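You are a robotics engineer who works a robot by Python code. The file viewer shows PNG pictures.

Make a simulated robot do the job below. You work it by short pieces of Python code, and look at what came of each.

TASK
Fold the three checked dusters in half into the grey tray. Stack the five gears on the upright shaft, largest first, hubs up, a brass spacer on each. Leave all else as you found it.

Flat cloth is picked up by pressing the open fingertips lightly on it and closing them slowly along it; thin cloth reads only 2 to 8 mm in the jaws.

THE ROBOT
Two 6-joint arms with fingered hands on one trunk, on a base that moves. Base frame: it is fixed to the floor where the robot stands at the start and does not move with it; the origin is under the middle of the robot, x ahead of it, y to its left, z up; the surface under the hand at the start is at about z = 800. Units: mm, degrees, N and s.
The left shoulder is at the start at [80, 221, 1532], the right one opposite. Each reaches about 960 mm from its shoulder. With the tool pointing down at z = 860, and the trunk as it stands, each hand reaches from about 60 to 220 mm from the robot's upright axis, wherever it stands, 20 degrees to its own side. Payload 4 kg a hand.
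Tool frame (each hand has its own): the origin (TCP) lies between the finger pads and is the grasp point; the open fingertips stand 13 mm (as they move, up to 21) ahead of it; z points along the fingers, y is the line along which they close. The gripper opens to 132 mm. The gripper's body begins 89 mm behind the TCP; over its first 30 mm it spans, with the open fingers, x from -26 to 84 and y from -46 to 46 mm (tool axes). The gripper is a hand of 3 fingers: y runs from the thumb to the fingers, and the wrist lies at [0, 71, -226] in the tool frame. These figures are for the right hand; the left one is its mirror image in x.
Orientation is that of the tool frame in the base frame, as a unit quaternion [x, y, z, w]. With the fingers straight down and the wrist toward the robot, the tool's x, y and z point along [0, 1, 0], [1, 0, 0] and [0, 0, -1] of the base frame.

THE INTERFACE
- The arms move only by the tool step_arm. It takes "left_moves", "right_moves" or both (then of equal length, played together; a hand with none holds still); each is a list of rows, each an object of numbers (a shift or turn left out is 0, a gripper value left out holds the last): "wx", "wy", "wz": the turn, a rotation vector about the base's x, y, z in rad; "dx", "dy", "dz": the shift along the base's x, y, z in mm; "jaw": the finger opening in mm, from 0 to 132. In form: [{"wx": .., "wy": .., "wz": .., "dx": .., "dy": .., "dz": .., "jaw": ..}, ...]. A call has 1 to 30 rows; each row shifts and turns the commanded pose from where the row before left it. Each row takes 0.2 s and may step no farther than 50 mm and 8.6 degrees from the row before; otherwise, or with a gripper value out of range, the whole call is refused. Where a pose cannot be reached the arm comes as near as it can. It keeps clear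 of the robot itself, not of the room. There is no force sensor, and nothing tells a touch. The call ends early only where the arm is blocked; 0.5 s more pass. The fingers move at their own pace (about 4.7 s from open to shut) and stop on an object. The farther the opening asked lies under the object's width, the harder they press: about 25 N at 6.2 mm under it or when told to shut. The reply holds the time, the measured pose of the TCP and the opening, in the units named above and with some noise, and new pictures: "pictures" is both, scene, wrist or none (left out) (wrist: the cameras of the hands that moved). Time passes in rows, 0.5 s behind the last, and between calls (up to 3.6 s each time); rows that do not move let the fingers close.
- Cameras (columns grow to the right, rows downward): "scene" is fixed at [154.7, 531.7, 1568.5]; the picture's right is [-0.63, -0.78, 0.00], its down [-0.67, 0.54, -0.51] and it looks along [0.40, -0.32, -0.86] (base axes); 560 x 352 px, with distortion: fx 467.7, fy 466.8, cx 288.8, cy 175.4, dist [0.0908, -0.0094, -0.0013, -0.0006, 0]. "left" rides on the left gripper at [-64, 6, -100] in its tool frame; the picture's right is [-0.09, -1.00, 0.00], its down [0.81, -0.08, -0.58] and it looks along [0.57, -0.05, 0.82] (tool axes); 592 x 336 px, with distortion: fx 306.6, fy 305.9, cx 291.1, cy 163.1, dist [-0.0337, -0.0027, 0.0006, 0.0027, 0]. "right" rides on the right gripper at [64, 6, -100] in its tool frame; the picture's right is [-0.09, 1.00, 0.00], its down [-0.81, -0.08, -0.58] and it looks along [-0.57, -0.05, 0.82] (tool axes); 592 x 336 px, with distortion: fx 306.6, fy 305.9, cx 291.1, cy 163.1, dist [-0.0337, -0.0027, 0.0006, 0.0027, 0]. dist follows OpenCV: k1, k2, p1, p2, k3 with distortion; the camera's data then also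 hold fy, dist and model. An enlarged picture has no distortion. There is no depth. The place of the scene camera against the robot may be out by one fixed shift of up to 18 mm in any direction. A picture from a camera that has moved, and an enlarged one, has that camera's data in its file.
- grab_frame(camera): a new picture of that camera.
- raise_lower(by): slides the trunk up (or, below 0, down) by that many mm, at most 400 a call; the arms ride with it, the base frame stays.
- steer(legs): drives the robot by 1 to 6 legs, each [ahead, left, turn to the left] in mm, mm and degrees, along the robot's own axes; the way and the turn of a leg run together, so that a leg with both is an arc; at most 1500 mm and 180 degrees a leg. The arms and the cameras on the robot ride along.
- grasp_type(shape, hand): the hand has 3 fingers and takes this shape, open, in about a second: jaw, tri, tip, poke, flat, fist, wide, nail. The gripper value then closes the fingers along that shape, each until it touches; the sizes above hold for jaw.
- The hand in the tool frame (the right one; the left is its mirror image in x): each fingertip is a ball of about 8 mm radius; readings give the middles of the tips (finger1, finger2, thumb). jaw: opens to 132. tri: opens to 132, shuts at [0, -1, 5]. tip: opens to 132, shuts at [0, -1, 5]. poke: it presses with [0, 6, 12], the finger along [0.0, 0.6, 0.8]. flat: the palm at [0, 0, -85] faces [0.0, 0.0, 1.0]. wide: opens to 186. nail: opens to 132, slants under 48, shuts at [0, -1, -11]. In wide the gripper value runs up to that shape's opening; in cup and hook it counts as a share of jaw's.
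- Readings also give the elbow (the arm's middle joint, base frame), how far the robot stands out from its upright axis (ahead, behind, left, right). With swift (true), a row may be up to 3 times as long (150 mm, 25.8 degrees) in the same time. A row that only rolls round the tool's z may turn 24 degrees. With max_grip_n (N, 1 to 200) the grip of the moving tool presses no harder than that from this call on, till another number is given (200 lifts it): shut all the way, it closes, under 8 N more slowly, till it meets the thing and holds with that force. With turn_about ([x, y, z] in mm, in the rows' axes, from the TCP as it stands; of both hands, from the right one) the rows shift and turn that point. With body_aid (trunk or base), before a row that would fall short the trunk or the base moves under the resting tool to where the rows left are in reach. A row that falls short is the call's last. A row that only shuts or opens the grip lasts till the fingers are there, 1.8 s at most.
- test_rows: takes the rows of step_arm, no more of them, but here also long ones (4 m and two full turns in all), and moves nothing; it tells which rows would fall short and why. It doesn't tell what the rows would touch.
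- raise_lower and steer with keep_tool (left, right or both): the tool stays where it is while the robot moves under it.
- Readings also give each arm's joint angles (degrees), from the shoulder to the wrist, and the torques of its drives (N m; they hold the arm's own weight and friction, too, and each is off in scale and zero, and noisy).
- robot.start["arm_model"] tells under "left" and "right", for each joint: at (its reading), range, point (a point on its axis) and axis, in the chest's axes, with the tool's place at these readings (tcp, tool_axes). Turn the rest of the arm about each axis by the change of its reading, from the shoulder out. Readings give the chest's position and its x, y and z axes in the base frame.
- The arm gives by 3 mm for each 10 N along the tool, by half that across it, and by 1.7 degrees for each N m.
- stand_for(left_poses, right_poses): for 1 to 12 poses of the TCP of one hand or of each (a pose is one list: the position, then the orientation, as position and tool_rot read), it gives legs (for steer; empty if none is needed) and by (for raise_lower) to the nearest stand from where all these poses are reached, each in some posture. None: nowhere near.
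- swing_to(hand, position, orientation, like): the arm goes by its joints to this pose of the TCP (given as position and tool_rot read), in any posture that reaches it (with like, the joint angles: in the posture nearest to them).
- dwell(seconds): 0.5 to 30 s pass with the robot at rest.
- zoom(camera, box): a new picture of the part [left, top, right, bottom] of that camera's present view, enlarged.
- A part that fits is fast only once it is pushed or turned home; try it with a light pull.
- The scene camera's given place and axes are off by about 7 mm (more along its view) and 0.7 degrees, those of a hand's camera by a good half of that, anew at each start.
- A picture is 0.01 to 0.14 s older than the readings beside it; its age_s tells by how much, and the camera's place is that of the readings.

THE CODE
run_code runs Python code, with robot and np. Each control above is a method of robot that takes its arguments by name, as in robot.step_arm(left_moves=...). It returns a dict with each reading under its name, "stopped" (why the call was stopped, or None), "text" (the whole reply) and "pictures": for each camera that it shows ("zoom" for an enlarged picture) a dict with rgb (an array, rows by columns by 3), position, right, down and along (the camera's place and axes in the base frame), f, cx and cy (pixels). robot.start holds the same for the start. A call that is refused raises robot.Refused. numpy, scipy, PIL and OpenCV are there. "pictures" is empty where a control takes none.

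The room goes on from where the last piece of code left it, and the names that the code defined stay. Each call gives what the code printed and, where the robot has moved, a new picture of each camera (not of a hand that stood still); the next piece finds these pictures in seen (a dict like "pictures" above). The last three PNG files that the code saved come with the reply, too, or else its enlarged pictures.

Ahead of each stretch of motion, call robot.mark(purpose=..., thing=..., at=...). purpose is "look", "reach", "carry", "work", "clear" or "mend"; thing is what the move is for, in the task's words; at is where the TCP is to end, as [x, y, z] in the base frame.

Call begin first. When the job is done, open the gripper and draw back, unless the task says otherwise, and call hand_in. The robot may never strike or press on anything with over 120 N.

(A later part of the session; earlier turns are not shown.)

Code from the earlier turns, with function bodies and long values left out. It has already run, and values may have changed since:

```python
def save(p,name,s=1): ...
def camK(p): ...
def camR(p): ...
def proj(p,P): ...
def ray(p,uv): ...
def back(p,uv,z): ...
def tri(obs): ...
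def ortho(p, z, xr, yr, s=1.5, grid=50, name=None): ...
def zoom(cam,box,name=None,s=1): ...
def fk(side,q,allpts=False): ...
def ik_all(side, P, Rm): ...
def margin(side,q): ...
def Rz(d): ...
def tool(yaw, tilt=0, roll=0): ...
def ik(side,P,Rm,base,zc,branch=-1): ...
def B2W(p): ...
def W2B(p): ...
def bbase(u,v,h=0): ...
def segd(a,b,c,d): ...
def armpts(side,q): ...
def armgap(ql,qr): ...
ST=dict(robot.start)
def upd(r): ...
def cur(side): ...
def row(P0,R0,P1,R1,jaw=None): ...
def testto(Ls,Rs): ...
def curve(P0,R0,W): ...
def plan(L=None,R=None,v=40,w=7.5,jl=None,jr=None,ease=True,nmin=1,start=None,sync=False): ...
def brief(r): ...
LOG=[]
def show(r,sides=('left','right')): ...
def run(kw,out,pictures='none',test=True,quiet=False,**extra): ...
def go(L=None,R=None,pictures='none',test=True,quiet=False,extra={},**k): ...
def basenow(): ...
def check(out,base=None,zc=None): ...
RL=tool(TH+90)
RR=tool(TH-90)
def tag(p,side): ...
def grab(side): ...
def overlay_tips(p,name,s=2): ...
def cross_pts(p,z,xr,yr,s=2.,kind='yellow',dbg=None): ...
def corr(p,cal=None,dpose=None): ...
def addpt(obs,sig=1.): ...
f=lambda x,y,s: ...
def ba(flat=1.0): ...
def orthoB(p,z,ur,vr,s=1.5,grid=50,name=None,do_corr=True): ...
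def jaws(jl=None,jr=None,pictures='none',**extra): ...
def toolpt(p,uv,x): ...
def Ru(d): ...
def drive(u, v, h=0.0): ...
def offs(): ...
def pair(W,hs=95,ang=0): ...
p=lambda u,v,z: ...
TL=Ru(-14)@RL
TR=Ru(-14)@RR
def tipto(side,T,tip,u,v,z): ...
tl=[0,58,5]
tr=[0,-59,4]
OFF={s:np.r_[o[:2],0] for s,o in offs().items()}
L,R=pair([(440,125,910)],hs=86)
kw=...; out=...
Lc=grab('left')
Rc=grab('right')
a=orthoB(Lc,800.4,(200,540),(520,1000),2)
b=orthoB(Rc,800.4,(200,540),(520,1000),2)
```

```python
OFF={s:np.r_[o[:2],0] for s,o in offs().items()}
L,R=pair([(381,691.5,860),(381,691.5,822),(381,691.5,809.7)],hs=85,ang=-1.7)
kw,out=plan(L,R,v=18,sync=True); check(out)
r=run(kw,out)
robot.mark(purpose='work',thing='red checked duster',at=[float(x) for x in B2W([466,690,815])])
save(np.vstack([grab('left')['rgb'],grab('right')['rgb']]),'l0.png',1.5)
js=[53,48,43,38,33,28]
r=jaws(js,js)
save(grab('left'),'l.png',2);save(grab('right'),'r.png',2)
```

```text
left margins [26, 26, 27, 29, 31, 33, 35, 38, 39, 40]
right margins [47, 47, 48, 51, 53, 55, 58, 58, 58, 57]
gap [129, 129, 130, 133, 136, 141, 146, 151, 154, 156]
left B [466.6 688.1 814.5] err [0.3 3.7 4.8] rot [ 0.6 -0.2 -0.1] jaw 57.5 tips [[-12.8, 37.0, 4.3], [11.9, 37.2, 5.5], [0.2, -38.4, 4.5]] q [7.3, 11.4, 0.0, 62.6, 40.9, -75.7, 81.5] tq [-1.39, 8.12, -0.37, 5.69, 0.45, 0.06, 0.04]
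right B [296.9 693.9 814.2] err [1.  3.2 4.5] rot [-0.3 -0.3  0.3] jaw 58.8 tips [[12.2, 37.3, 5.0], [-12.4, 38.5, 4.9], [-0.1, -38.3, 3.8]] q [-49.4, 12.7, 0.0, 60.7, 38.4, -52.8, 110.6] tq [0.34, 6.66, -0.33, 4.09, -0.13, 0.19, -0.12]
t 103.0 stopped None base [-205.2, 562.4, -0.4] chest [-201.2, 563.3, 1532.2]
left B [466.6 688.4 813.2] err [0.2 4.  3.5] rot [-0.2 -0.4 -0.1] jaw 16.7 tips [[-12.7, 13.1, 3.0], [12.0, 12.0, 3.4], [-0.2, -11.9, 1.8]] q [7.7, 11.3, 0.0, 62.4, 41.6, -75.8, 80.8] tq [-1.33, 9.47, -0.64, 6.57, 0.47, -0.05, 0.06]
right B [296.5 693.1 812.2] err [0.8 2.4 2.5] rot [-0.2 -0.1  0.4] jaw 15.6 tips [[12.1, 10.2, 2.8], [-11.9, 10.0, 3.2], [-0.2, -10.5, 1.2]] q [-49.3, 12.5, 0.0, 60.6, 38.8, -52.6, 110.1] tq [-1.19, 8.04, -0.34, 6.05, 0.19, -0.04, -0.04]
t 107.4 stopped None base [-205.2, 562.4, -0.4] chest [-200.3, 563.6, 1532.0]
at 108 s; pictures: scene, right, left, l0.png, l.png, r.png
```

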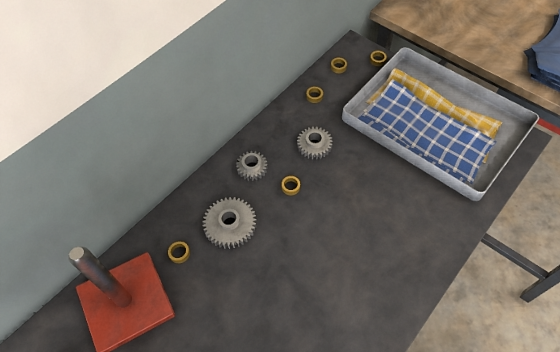

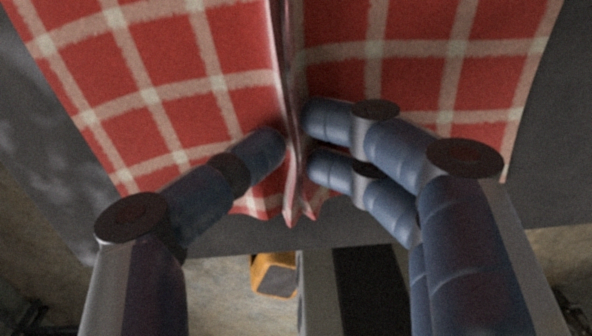

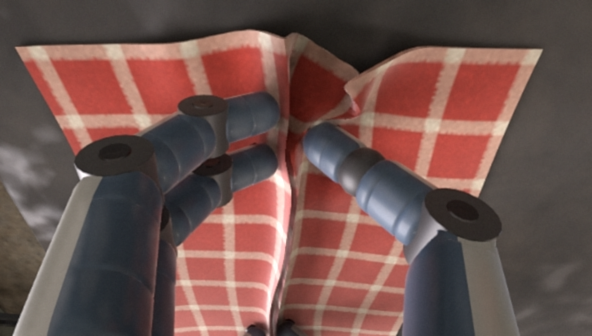

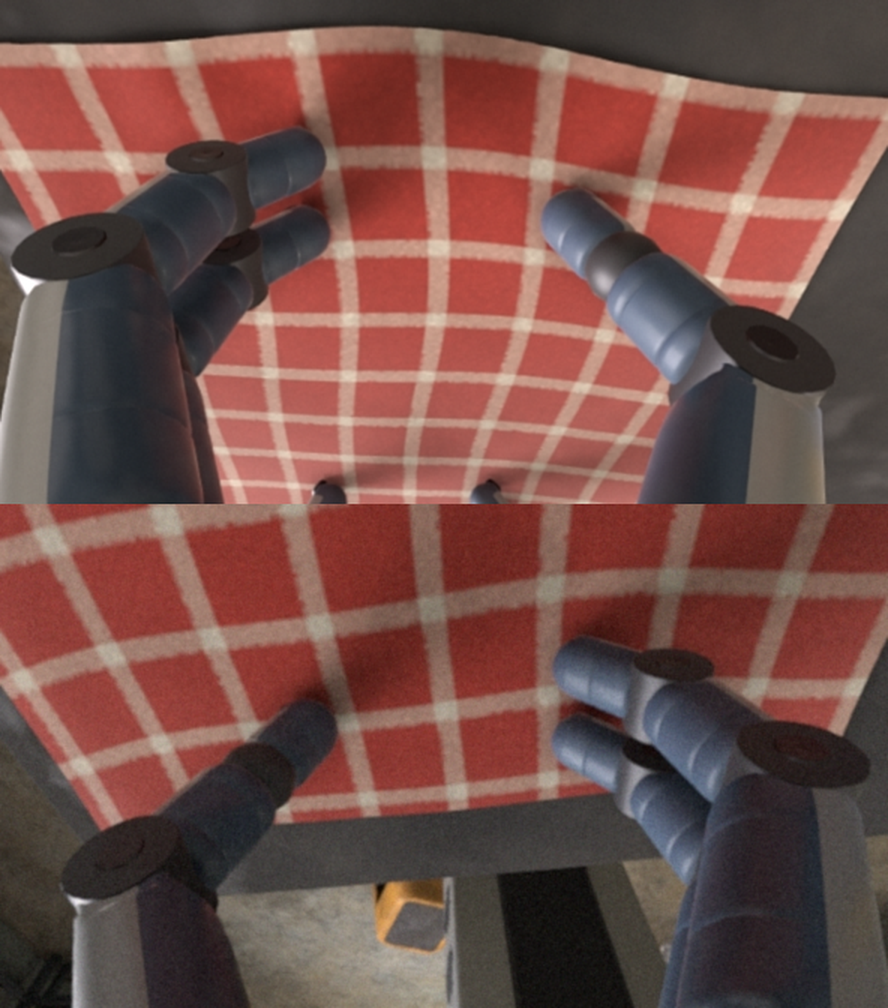

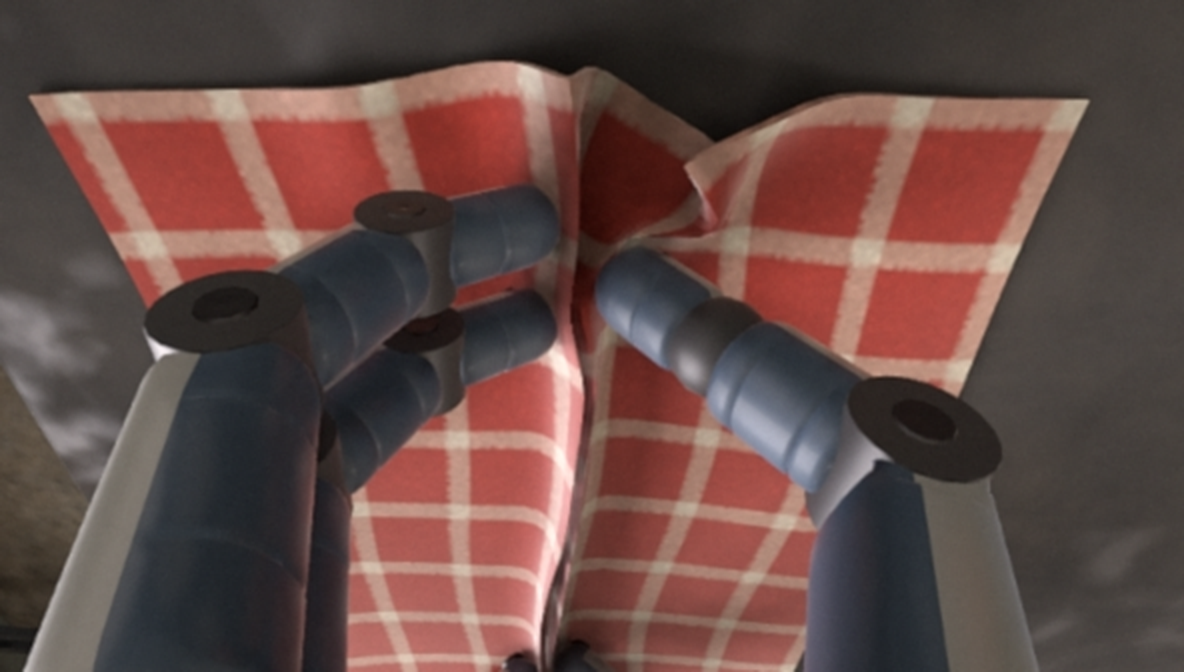

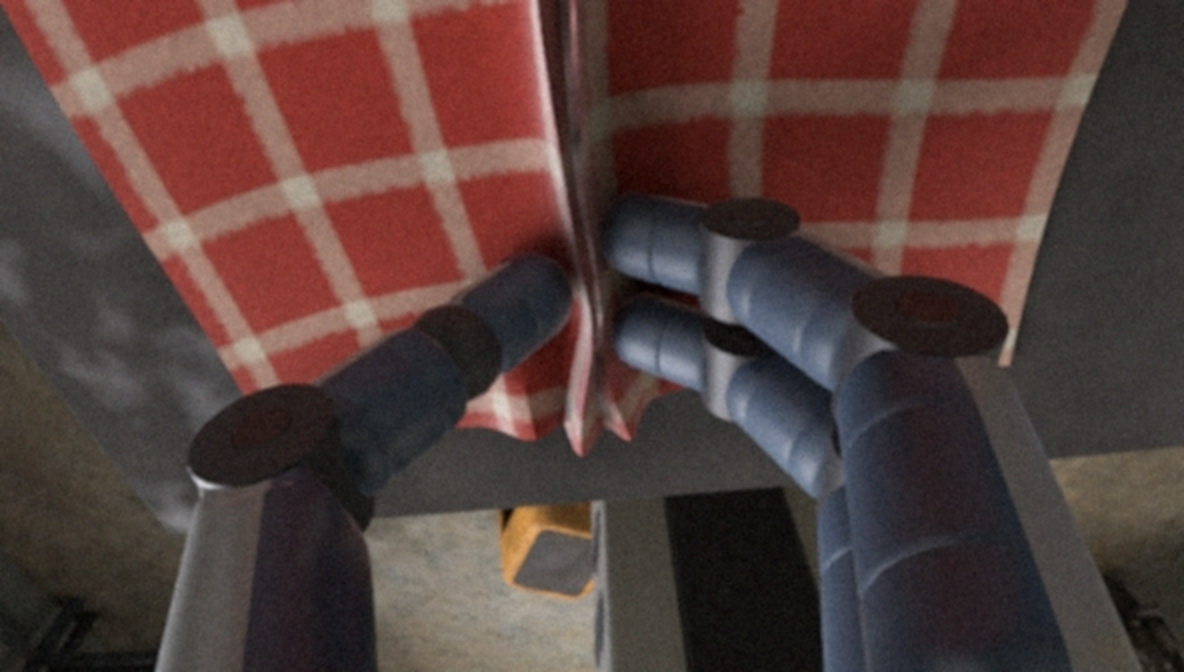

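```python
r=jaws([8,0],[8,0])
save(np.vstack([grab('left')['rgb'],grab('right')['rgb']]),'l0.png',1.5)
if min(ST['left_grip_width'],ST['right_grip_width'])>1.5:
    robot.mark(purpose='carry',thing='red checked duster',at=[float(x) for x in B2W([497,-180,838])])
    L,R=pair([(381,691,840,-1.7),(365,680,900,-1),(335,665,960,0)],hs=85.5)
    kw,out=plan(L,R,v=18,sync=True); check(out); r=run(kw,out)
    save(np.vstack([grab('left')['rgb'],grab('right')['rgb']]),'l.png',1.5)
```

```text
left B [466.  688.9 813.3] err [-0.4  4.3  3.6] rot [-0.1 -0.4 -0.1] jaw 6.1 tips [[-12.3, 7.5, 2.3], [12.0, 7.8, 3.8], [-0.7, -8.4, 1.6]] q [7.7, 11.4, 0.0, 62.4, 41.6, -75.9, 80.9] tq [-1.49, 9.89, -0.96, 6.42, 0.85, 0.1, -0.07]
right B [297.1 693.6 814.7] err [1.3 3.  5. ] rot [-0.4 -0.2  0.4] jaw 28.2 tips [[12.1, 21.2, 4.8], [-12.2, 22.2, 5.2], [-0.1, -23.5, 4.6]] q [-49.3, 12.7, 0.0, 60.9, 38.4, -53.1, 110.6] tq [-1.22, 6.59, -0.74, 3.63, 0.06, 0.29, -0.14]
t 118.6 stopped None base [-205.2, 562.4, -0.4] chest [-201.1, 563.6, 1532.0]
left margins [40, 39, 38, 35, 33, 31, 29, 28, 26, 24, 23, 22, 22]
right margins [57, 58, 58, 58, 55, 52, 49, 47, 44, 42, 40, 39, 38]
gap [156, 154, 151, 146, 141, 137, 134, 132, 130, 128, 128, 128, 128]
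left B [421.  664.5 961.6] err [0.1 4.  1.6] rot [-0.1 -0.4 -0.3] jaw 5.8 tips [[-11.6, 6.3, 2.9], [13.0, 6.1, 3.4], [0.3, -6.7, 0.8]] q [3.6, 0.4, 0.0, 101.0, 39.7, -93.3, 103.2] tq [-0.35, 8.39, -0.37, 7.9, 0.74, 0.13, -0.01]
right B [249.6 664.3 961.2] err [0.4 2.5 1.2] rot [-0.1 -0.2  0.1] jaw 27.5 tips [[12.1, 21.2, 4.8], [-12.2, 22.2, 5.2], [-0.1, -23.5, 4.6]] q [-50.0, -0.1, 0.0, 101.5, 31.2, -76.2, 127.2] tq [-1.1, 6.04, -0.22, 8.12, 0.17, 0.27, 0.01]
t 121.7 stopped None base [-205.2, 562.4, -0.4] chest [-200.1, 563.8, 1531.9]
at 122 s; pictures: scene, right, left, l0.png, l.png
```

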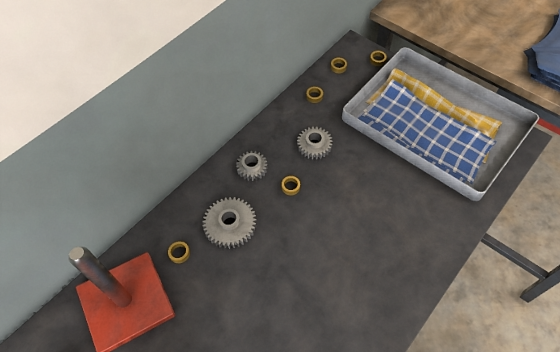

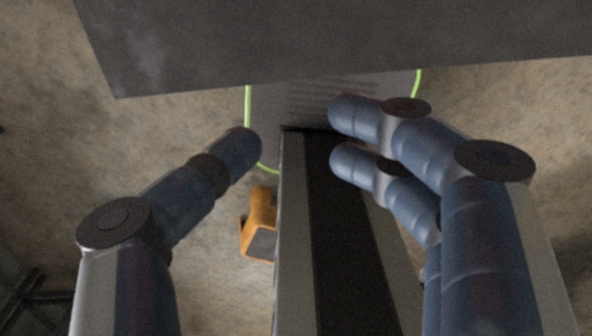

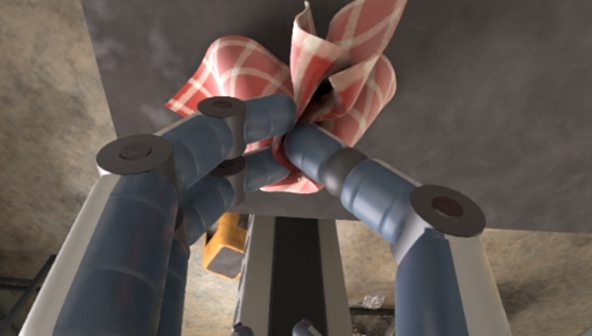

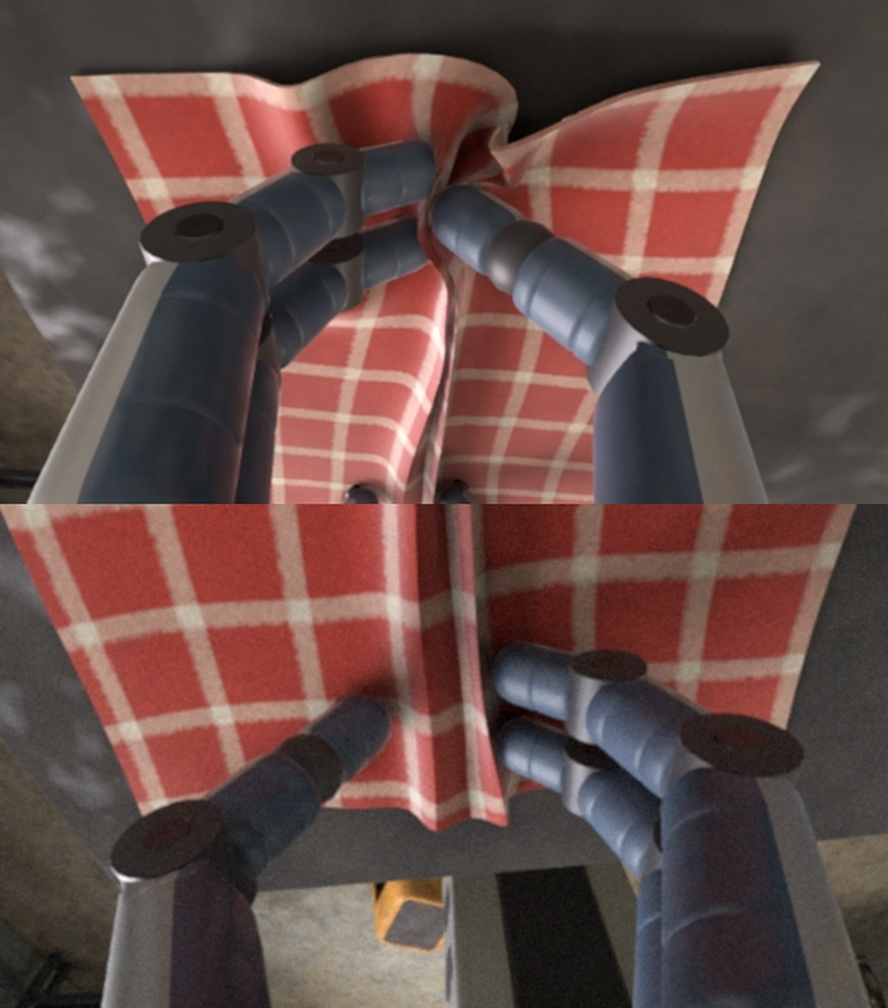

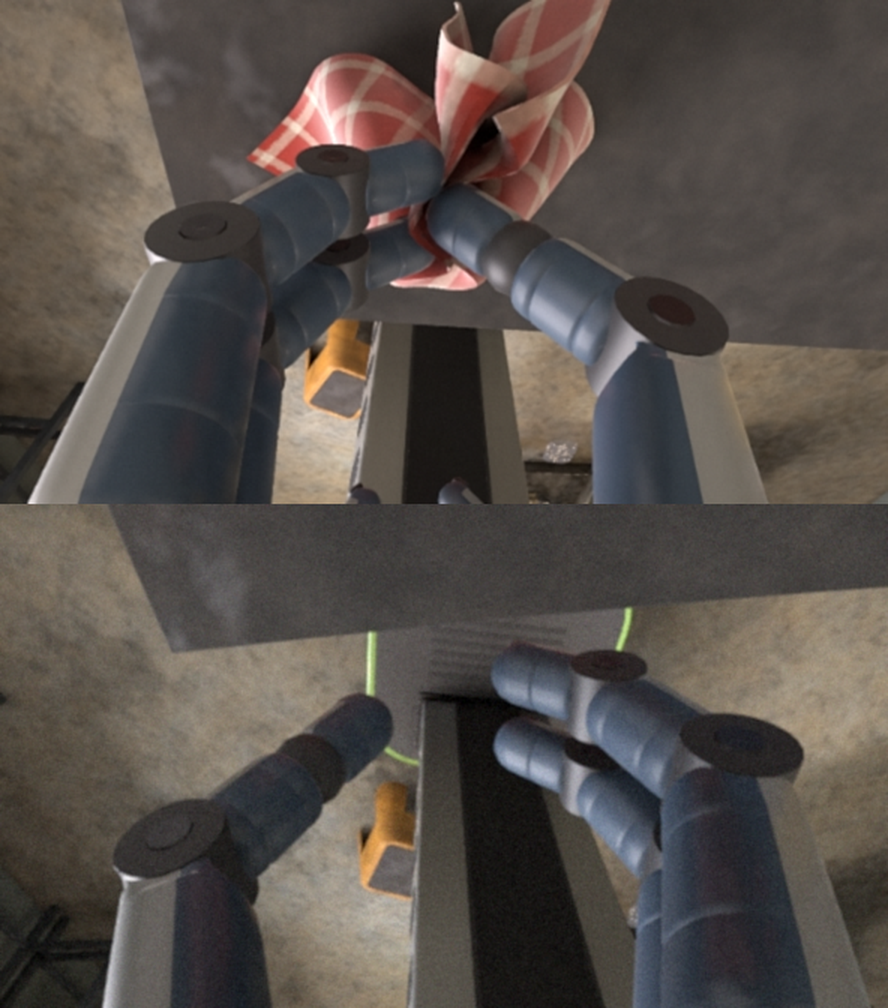

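```python
print(LOG[-1]['text'])
Lz=tag(zoom('left',[140,0,460,215],'l.png',2),'left')
for P in ([300,680,1000],[330,680,990],[400,685,900],[475,690,818]):
    print(P,ik('left',B2W(P),RL,*basenow()))
for P in ([250,480,960],[280,520,930]):
    q=ik('right',B2W(P),RR,*basenow()); print(P,q,armgap(ik('left',B2W([310,680,1000]),RL,*basenow()),q))
```

```text
t: 121.7
left_position: [278.8, 735.6, 961.6]
left_tool_rot: [-0.098, 0.995, -0.001, 0.003]
left_grip_width: 5.8
left_shape: jaw
left_fingertips: [[-11.6, 6.3, 2.9], [13.0, 6.1, 3.4], [0.3, -6.7, 0.8]]
left_joint angles: [3.6, 0.4, 0.0, 101.0, 39.7, -93.3, 103.2]
left_joint torques: [-0.35, 8.39, -0.37, 7.9, 0.74, 0.13, -0.01]
left_elbow: [-81.0, 785.0, 1157.0]
right_position: [110.9, 700.9, 961.2]
right_tool_rot: [0.995, 0.102, 0.002, 0.001]
right_grip_width: 27.5
right_shape: jaw
right_fingertips: [[12.1, 21.2, 4.8], [-12.2, 22.2, 5.2], [-0.1, -23.5, 4.6]]
right_joint angles: [-50.0, -0.1, 0.0, 101.5, 31.2, -76.2, 127.2]
right_joint torques: [-1.1, 6.04, -0.22, 8.12, 0.17, 0.27, 0.01]
right_elbow: [-100.0, 370.0, 1157.0]
left joints allow a turn about the tool's z of: [30.0, -60.0]
right joints allow a turn about the tool's z of: [30.0, -60.0]
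trunk travel left (down, up): [-785.0, 55.0]
robot x, y, heading: [-205.2, 562.4, -0.4]
stands out: [570.0, 290.0, 300.0, 320.0]
chest position: [-200.1, 563.8, 1531.9]
chest axes: [[1.0, -0.0065, -0.0017], [0.0065, 1.0, -0.0006], [0.0017, 0.0006, 1.0]]
[300, 680, 1000] [  3.2 -16.7   0.  123.5  39.8 -97.4 107.6]
[330, 680, 990] [  4.1 -12.3   0.  118.2  39.9 -97.2 106.3]
[400, 685, 900] [  6.3  -2.4   0.   93.4  39.8 -87.3  95.1]
[475, 690, 818] [  7.9  13.1   0.   60.4  41.6 -75.   82.4]
[250, 480, 960] [-21.2 -10.9   0.  111.8  39.5 -92.6 104.2] 212.66131024537802
[280, 520, 930] [-27.   -5.4   0.  101.5  38.6 -85.4 105.6] 177.4009031394232
at 124 s; pictures: l.png
```

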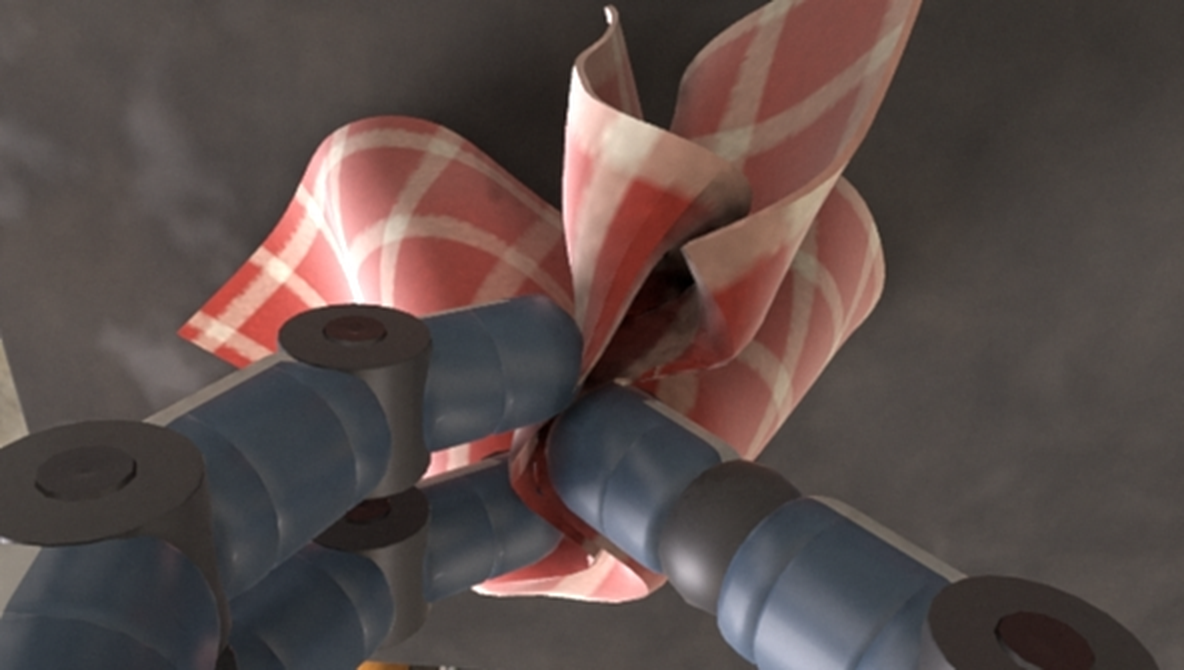

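```python
robot.mark(purpose='mend',thing='red checked duster',at=[float(x) for x in B2W([505,670,835])])
pl=lambda u,v,z:B2W([u,v,z])-OFF['left']
pr=lambda u,v,z:B2W([u,v,z])-OFF['right']
kw,out=plan([(pl(470,667,900),RL),(pl(508,670,835),RL)],[(pr(310,668,925),RR),(pr(355,672,885),RR)],v=14,jr=58,sync=True); check(out)
r=run(kw,out)
Lc=grab('left');Rc=grab('right'); save(Lc,'l.png',2);save(Rc,'r.png',2)
a=orthoB(Lc,803,(220,620),(520,840),2);b=orthoB(Rc,803,(220,620),(520,840),2); save(np.hstack([a,b]),'o.png')
```

```text
left margins [22, 22, 23, 24, 25, 27, 28, 30, 31, 33, 35, 37, 39, 40, 41]
right margins [38, 38, 39, 39, 40, 40, 41, 42, 43, 43, 45, 46, 47, 48, 48]
gap [128, 128, 127, 126, 125, 125, 124, 124, 124, 124, 124, 124, 124, 124, 124]
left B [508.3 669.7 836.3] err [-0.1  4.1  1.3] rot [-0.1 -0.4 -0.3] jaw 5.8 tips [[-11.6, 6.3, 2.9], [13.0, 6.1, 3.4], [0.3, -6.7, 0.8]] q [5.8, 17.2, 0.0, 58.4, 41.6, -74.9, 84.7] tq [-0.16, 13.81, -0.66, 7.31, 0.79, 0.11, -0.02]
right B [354.7 671.3 885.9] err [0.  2.4 0.9] rot [-0.1 -0.2  0.1] jaw 57.1 tips [[11.9, 36.9, 6.4], [-12.5, 36.8, 5.5], [0.0, -38.7, 3.9]] q [-42.8, 14.9, 0.0, 70.2, 36.7, -66.8, 111.3] tq [-0.89, 10.31, -0.58, 6.57, 0.25, 0.28, -0.08]
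t 127.0 stopped None base [-205.2, 562.4, -0.4] chest [-199.1, 564.1, 1531.9]
at 127 s; pictures: scene, right, left, l.png, r.png, o.png
```

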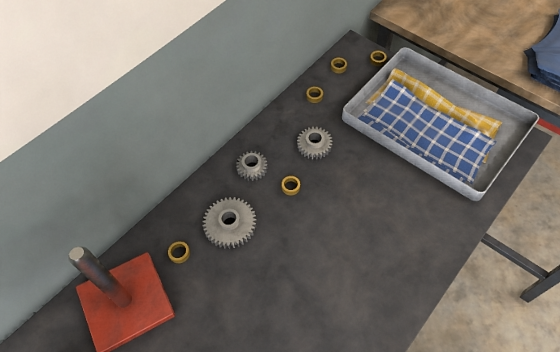

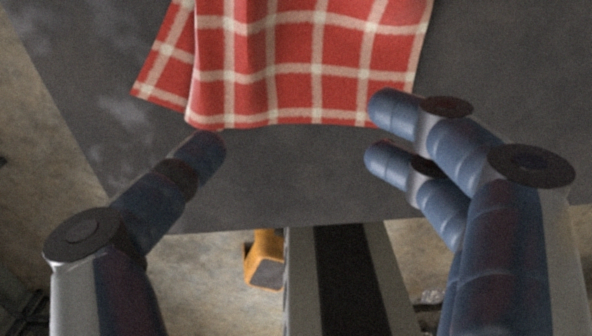

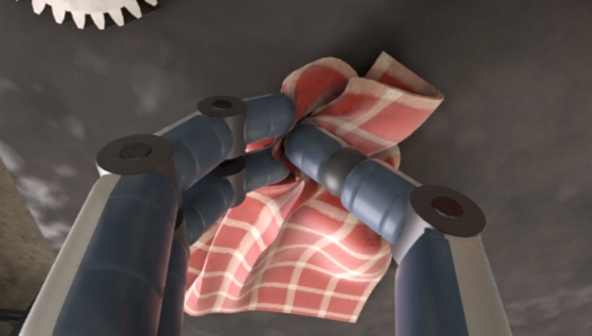

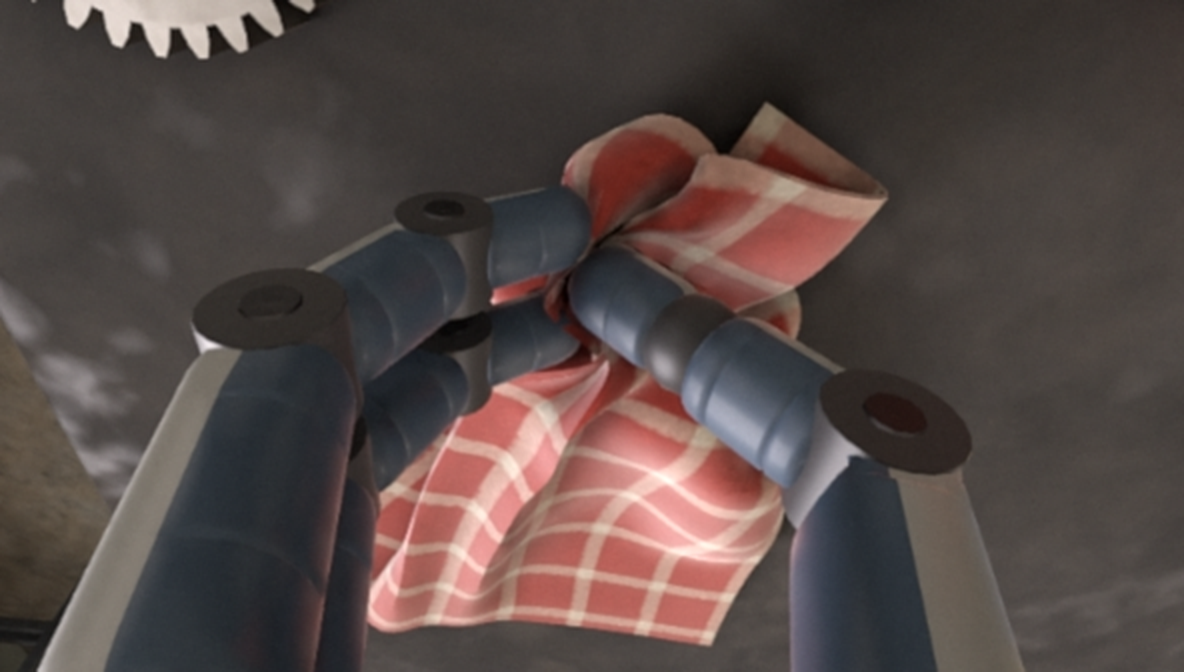

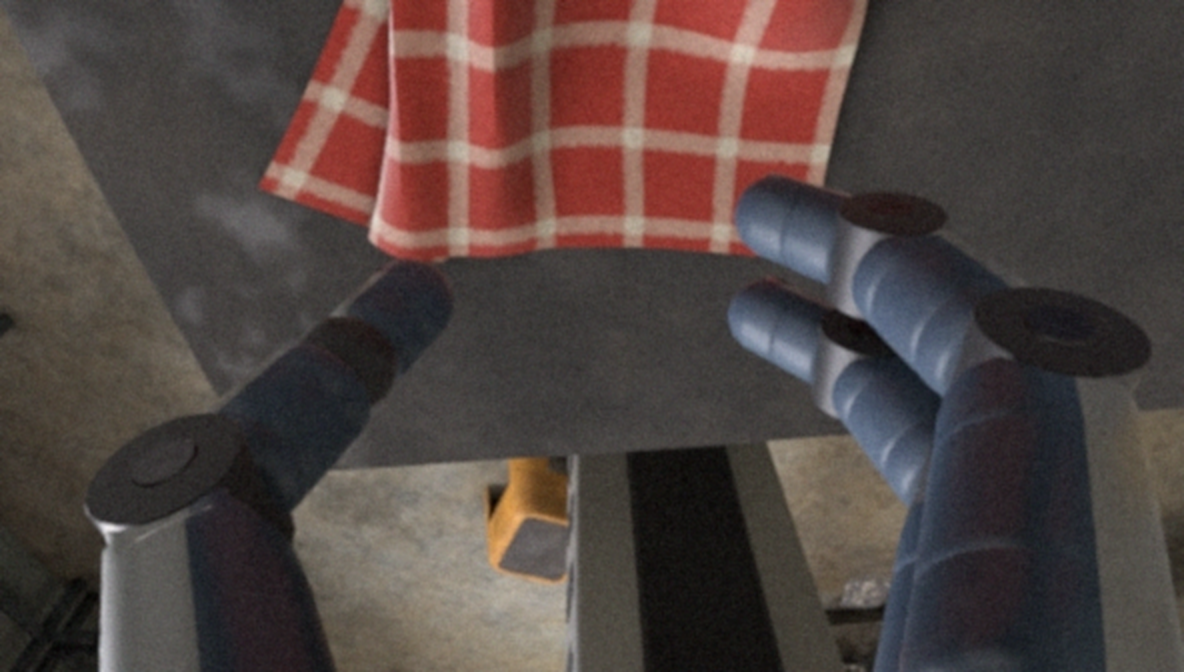

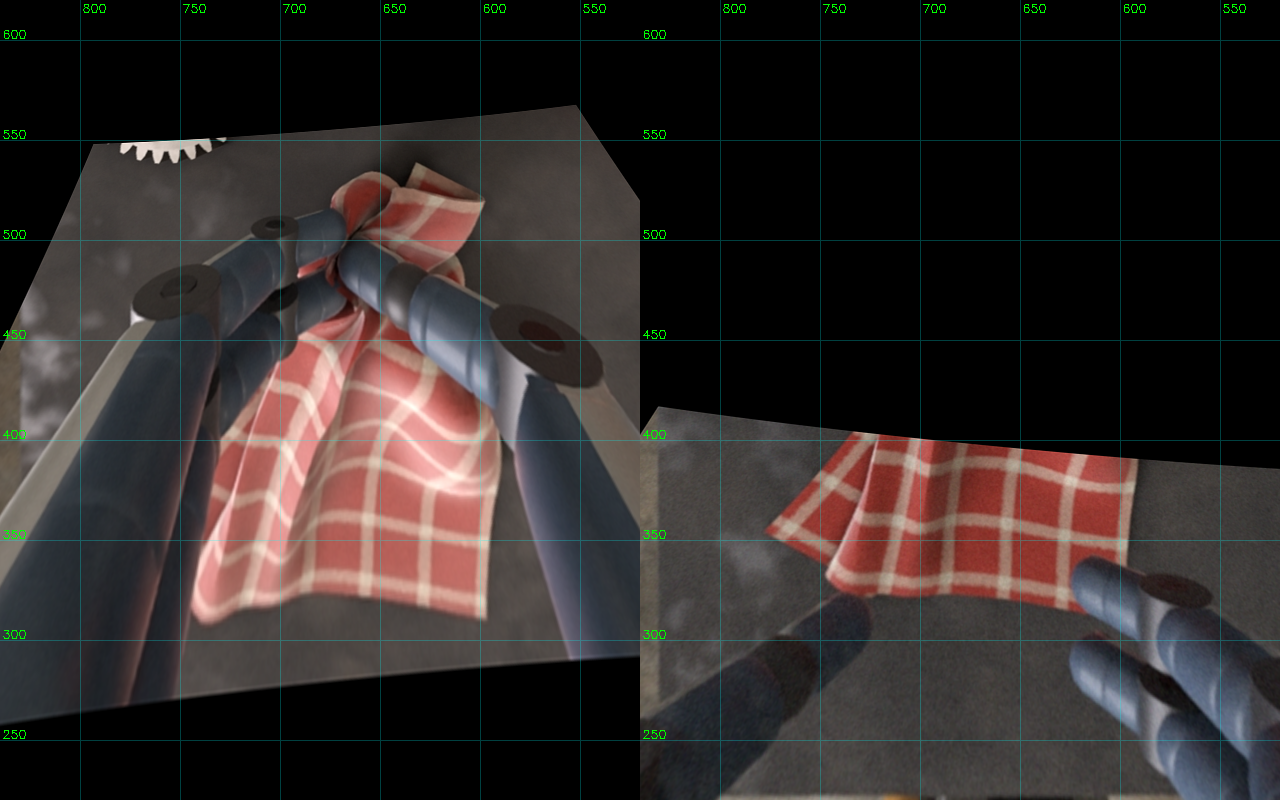

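```python
robot.mark(purpose='mend',thing='red checked duster',at=[float(x) for x in B2W([358,718,815])])
kw,out=plan(None,[(pr(358,716,850),RR),(pr(358,718,825),RR),(pr(358,718,811),RR)],v=14,jr=63); check(out)
print(armgap(ik('left',*cur('left'),*basenow()),ik('right',pr(358,718,811),RR,*basenow())))
r=run(kw,out)
save(grab('right'),'l0.png',1.5)
r=jaws(None,[95,126])
Lc=grab('left');Rc=grab('right'); save(Rc,'r.png',2)
a=orthoB(Lc,801,(220,620),(520,840),2);b=orthoB(Rc,801,(220,620),(520,840),2); save(np.hstack([a,b]),'o.png')
```

```text
right margins [48, 48, 50, 52, 54, 52, 48, 44, 39, 35, 33]
134.69844453836393
right B [358.5 717.8 814.8] err [0.6 3.  3.8] rot [-0.2 -0.3  0.1] jaw 62.6 tips [[12.0, 40.0, 4.4], [-11.7, 38.6, 4.9], [-0.3, -40.1, 4.3]] q [-47.1, 26.9, 0.0, 39.2, 43.4, -49.4, 100.7] tq [0.19, 11.32, -0.49, 4.36, -0.1, 0.73, -0.37]
t 129.5 stopped None base [-205.2, 562.4, -0.4] chest [-200.7, 563.5, 1532.1]
right B [359.3 718.3 813.1] err [1.3 3.7 2.1] rot [-0.5 -0.4  0.6] jaw 125.5 tips [[12.2, 70.0, 5.8], [-12.0, 72.8, 5.6], [-0.3, -71.5, 4.3]] q [-47.3, 27.2, 0.0, 38.5, 43.2, -49.3, 100.2] tq [0.26, 10.25, -0.28, 4.43, 0.03, -0.06, 0.0]
t 131.2 stopped None base [-205.2, 562.4, -0.4] chest [-199.2, 564.5, 1531.9]
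at 131 s; pictures: scene, right, l0.png, r.png, o.png
```

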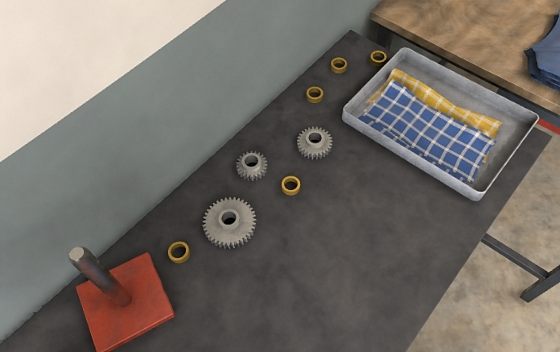

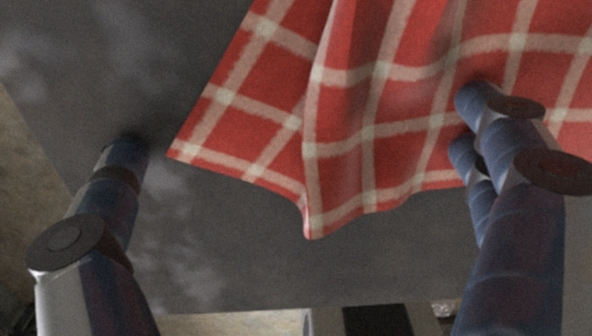

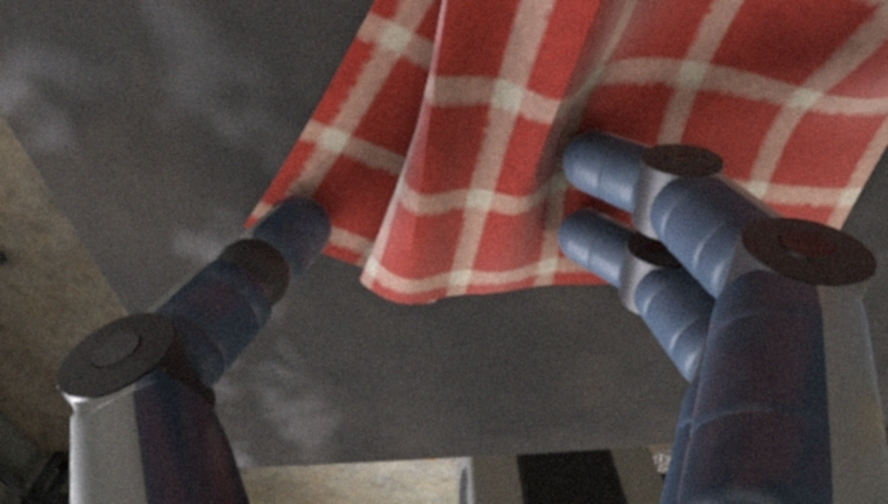

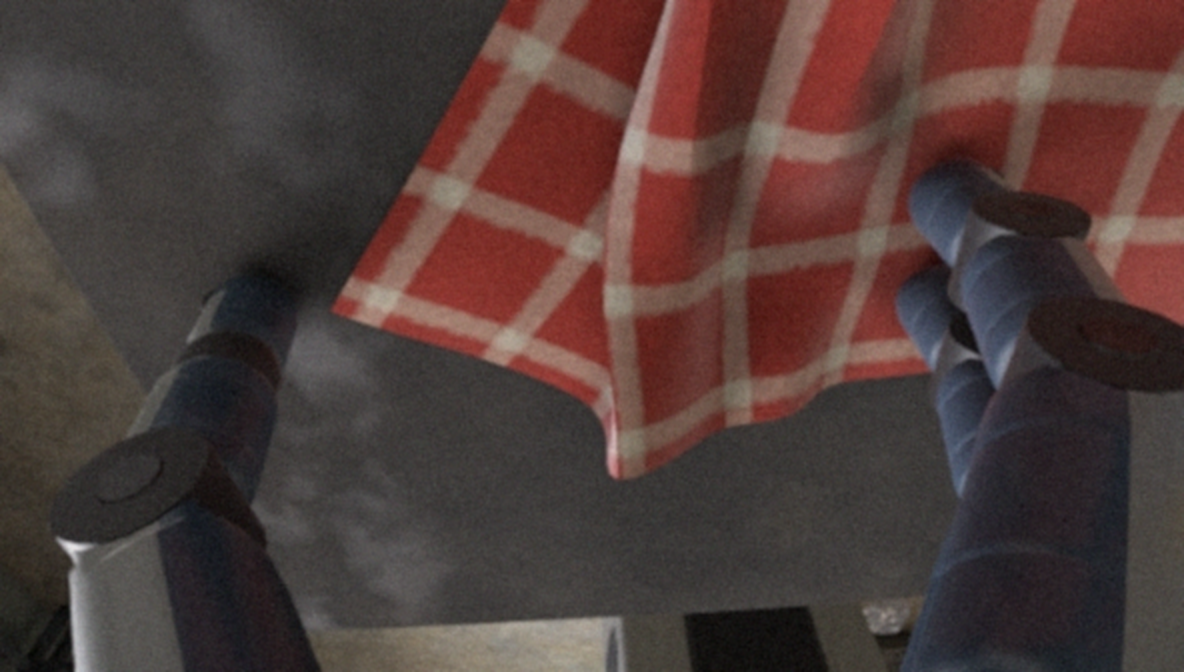

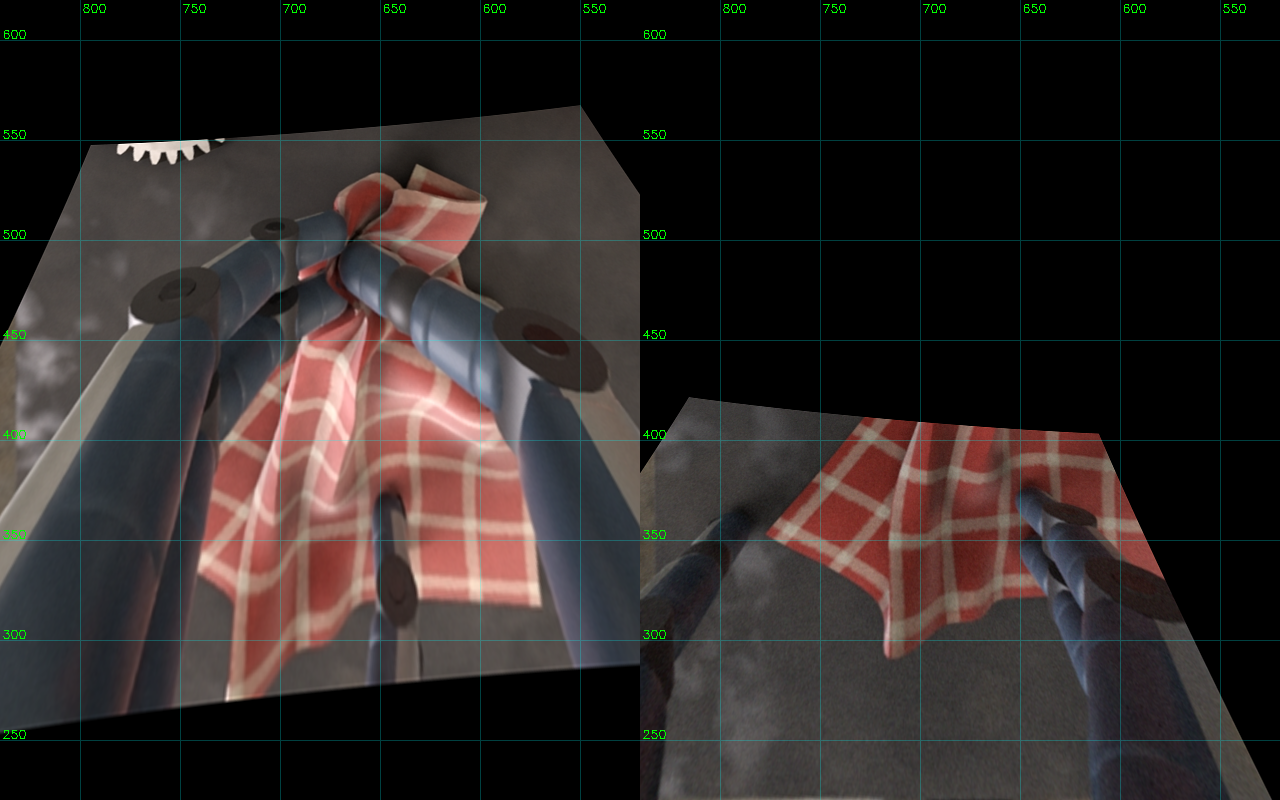

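```python
OFF['right']=np.array([0.5,2.8,1.0])
tf=[0,72,5.7]; T7=Ru(7)@RR
W=[tipto('right',T7,tf,360,640,805.5),tipto('right',T7,tf,368,610,805.5)]
kw,out=plan(None,W,v=6,w=2.5); check(out); r=run(kw,out)
Lc=grab('left');Rc=grab('right'); save(Rc,'r.png',2)
a=orthoB(Lc,801,(220,620),(520,840),2);b=orthoB(Rc,801,(220,620),(520,840),2); save(np.hstack([a,b]),'o.png')
```

```text
right margins [33, 34, 35, 36, 38, 39, 40, 40, 41, 41, 41, 42, 42, 43, 43, 43]
right B [368.1 681.1 821.7] err [0.5 3.1 2.8] rot [-0.7 -0.3  0.2] jaw 125.8 tips [[12.2, 68.6, 6.1], [-12.0, 72.8, 5.6], [-0.3, -71.5, 4.3]] q [-40.4, 20.8, 0.0, 48.6, 50.3, -55.6, 93.3] tq [1.18, 9.03, -0.38, 5.09, 0.1, 0.15, -0.11]
t 135.1 stopped None base [-205.2, 562.4, -0.4] chest [-199.6, 564.5, 1531.9]
at 135 s; pictures: scene, right, r.png, o.png
```

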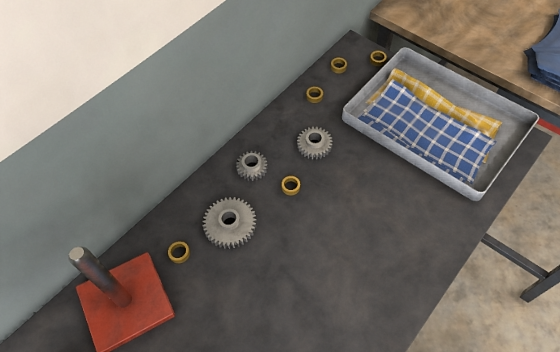

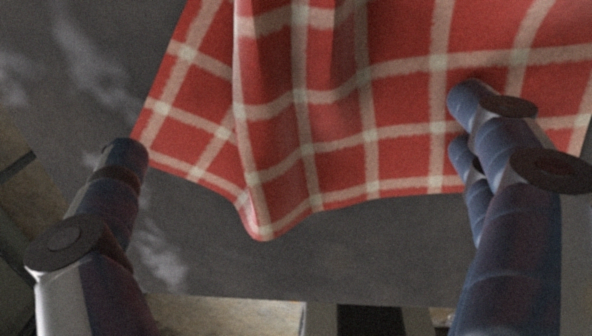

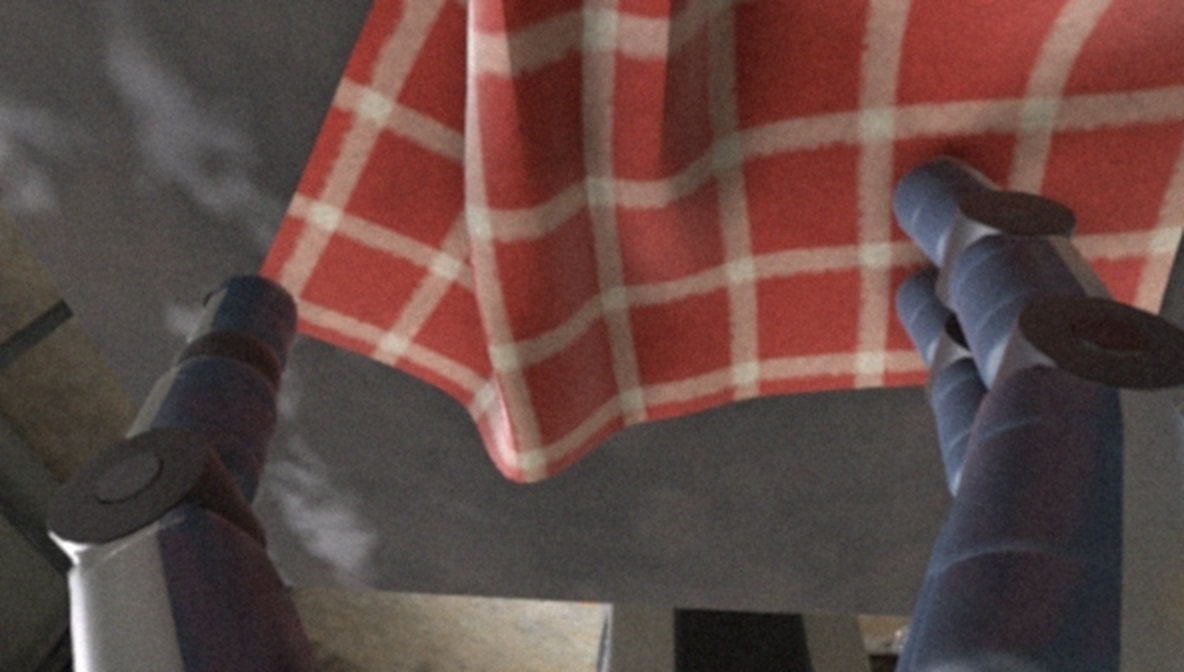

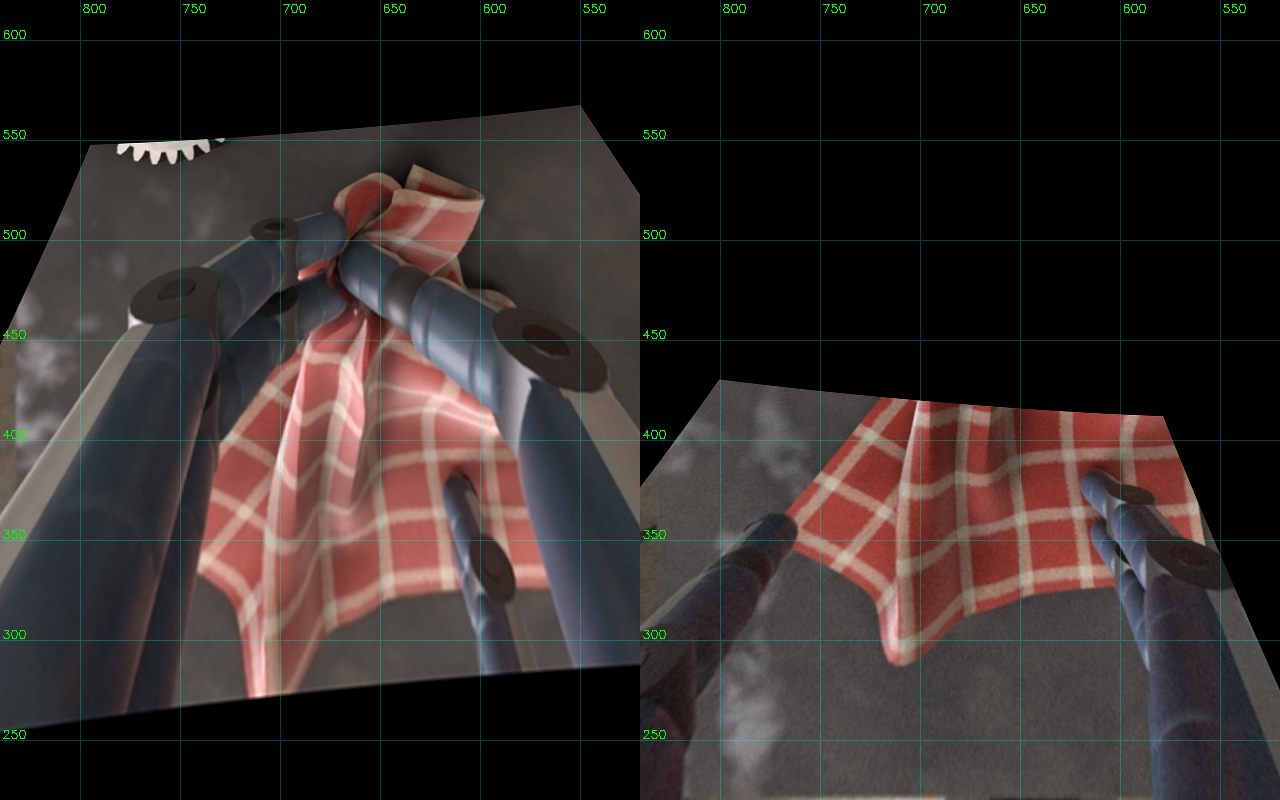

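```python
robot.mark(purpose='mend',thing='red checked duster',at=[float(x) for x in B2W([364,677,815])])
pr=lambda u,v,z:B2W([u,v,z])-np.r_[OFF['right'][:2],0]
r=go(None,[(pr(366,675,850),RR)],v=6,w=2.5,jr=39,quiet=True)
r=jaws(None,[39,39])
r=go(None,[(pr(364,666,838),RR),(pr(364,673,822),RR),(pr(364,677,809.5),RR)],v=7)
Rc=grab('right'); save(Rc,'r.png',2)
```

```text
right B [366.5 674.7 851.1] err [1.  2.6 1.1] rot [-0.2 -0.3  0.3] jaw 38.8 tips [[12.2, 26.6, 4.5], [-12.1, 27.4, 4.8], [0.4, -28.2, 3.9]] q [-42.4, 18.9, 0.0, 58.6, 39.1, -61.0, 105.5] tq [-0.99, 11.37, -0.36, 6.89, 0.28, 0.16, -0.03]
t 137.7 stopped None base [-205.2, 562.4, -0.4] chest [-199.0, 564.2, 1531.9]
right B [364.9 677.2 815.1] err [1.4 3.1 5.6] rot [ 0.3 -0.2  0.3] jaw 39.1 tips [[11.6, 27.9, 5.7], [-12.2, 27.8, 5.6], [0.0, -27.0, 3.1]] q [-42.6, 22.4, 0.0, 46.5, 43.0, -54.4, 98.8] tq [-0.17, 8.02, -0.21, 4.15, -0.29, 0.48, -0.26]
t 140.3 stopped None base [-205.2, 562.4, -0.4] chest [-200.5, 563.3, 1532.0]
at 140 s; pictures: scene, right, r.png
```

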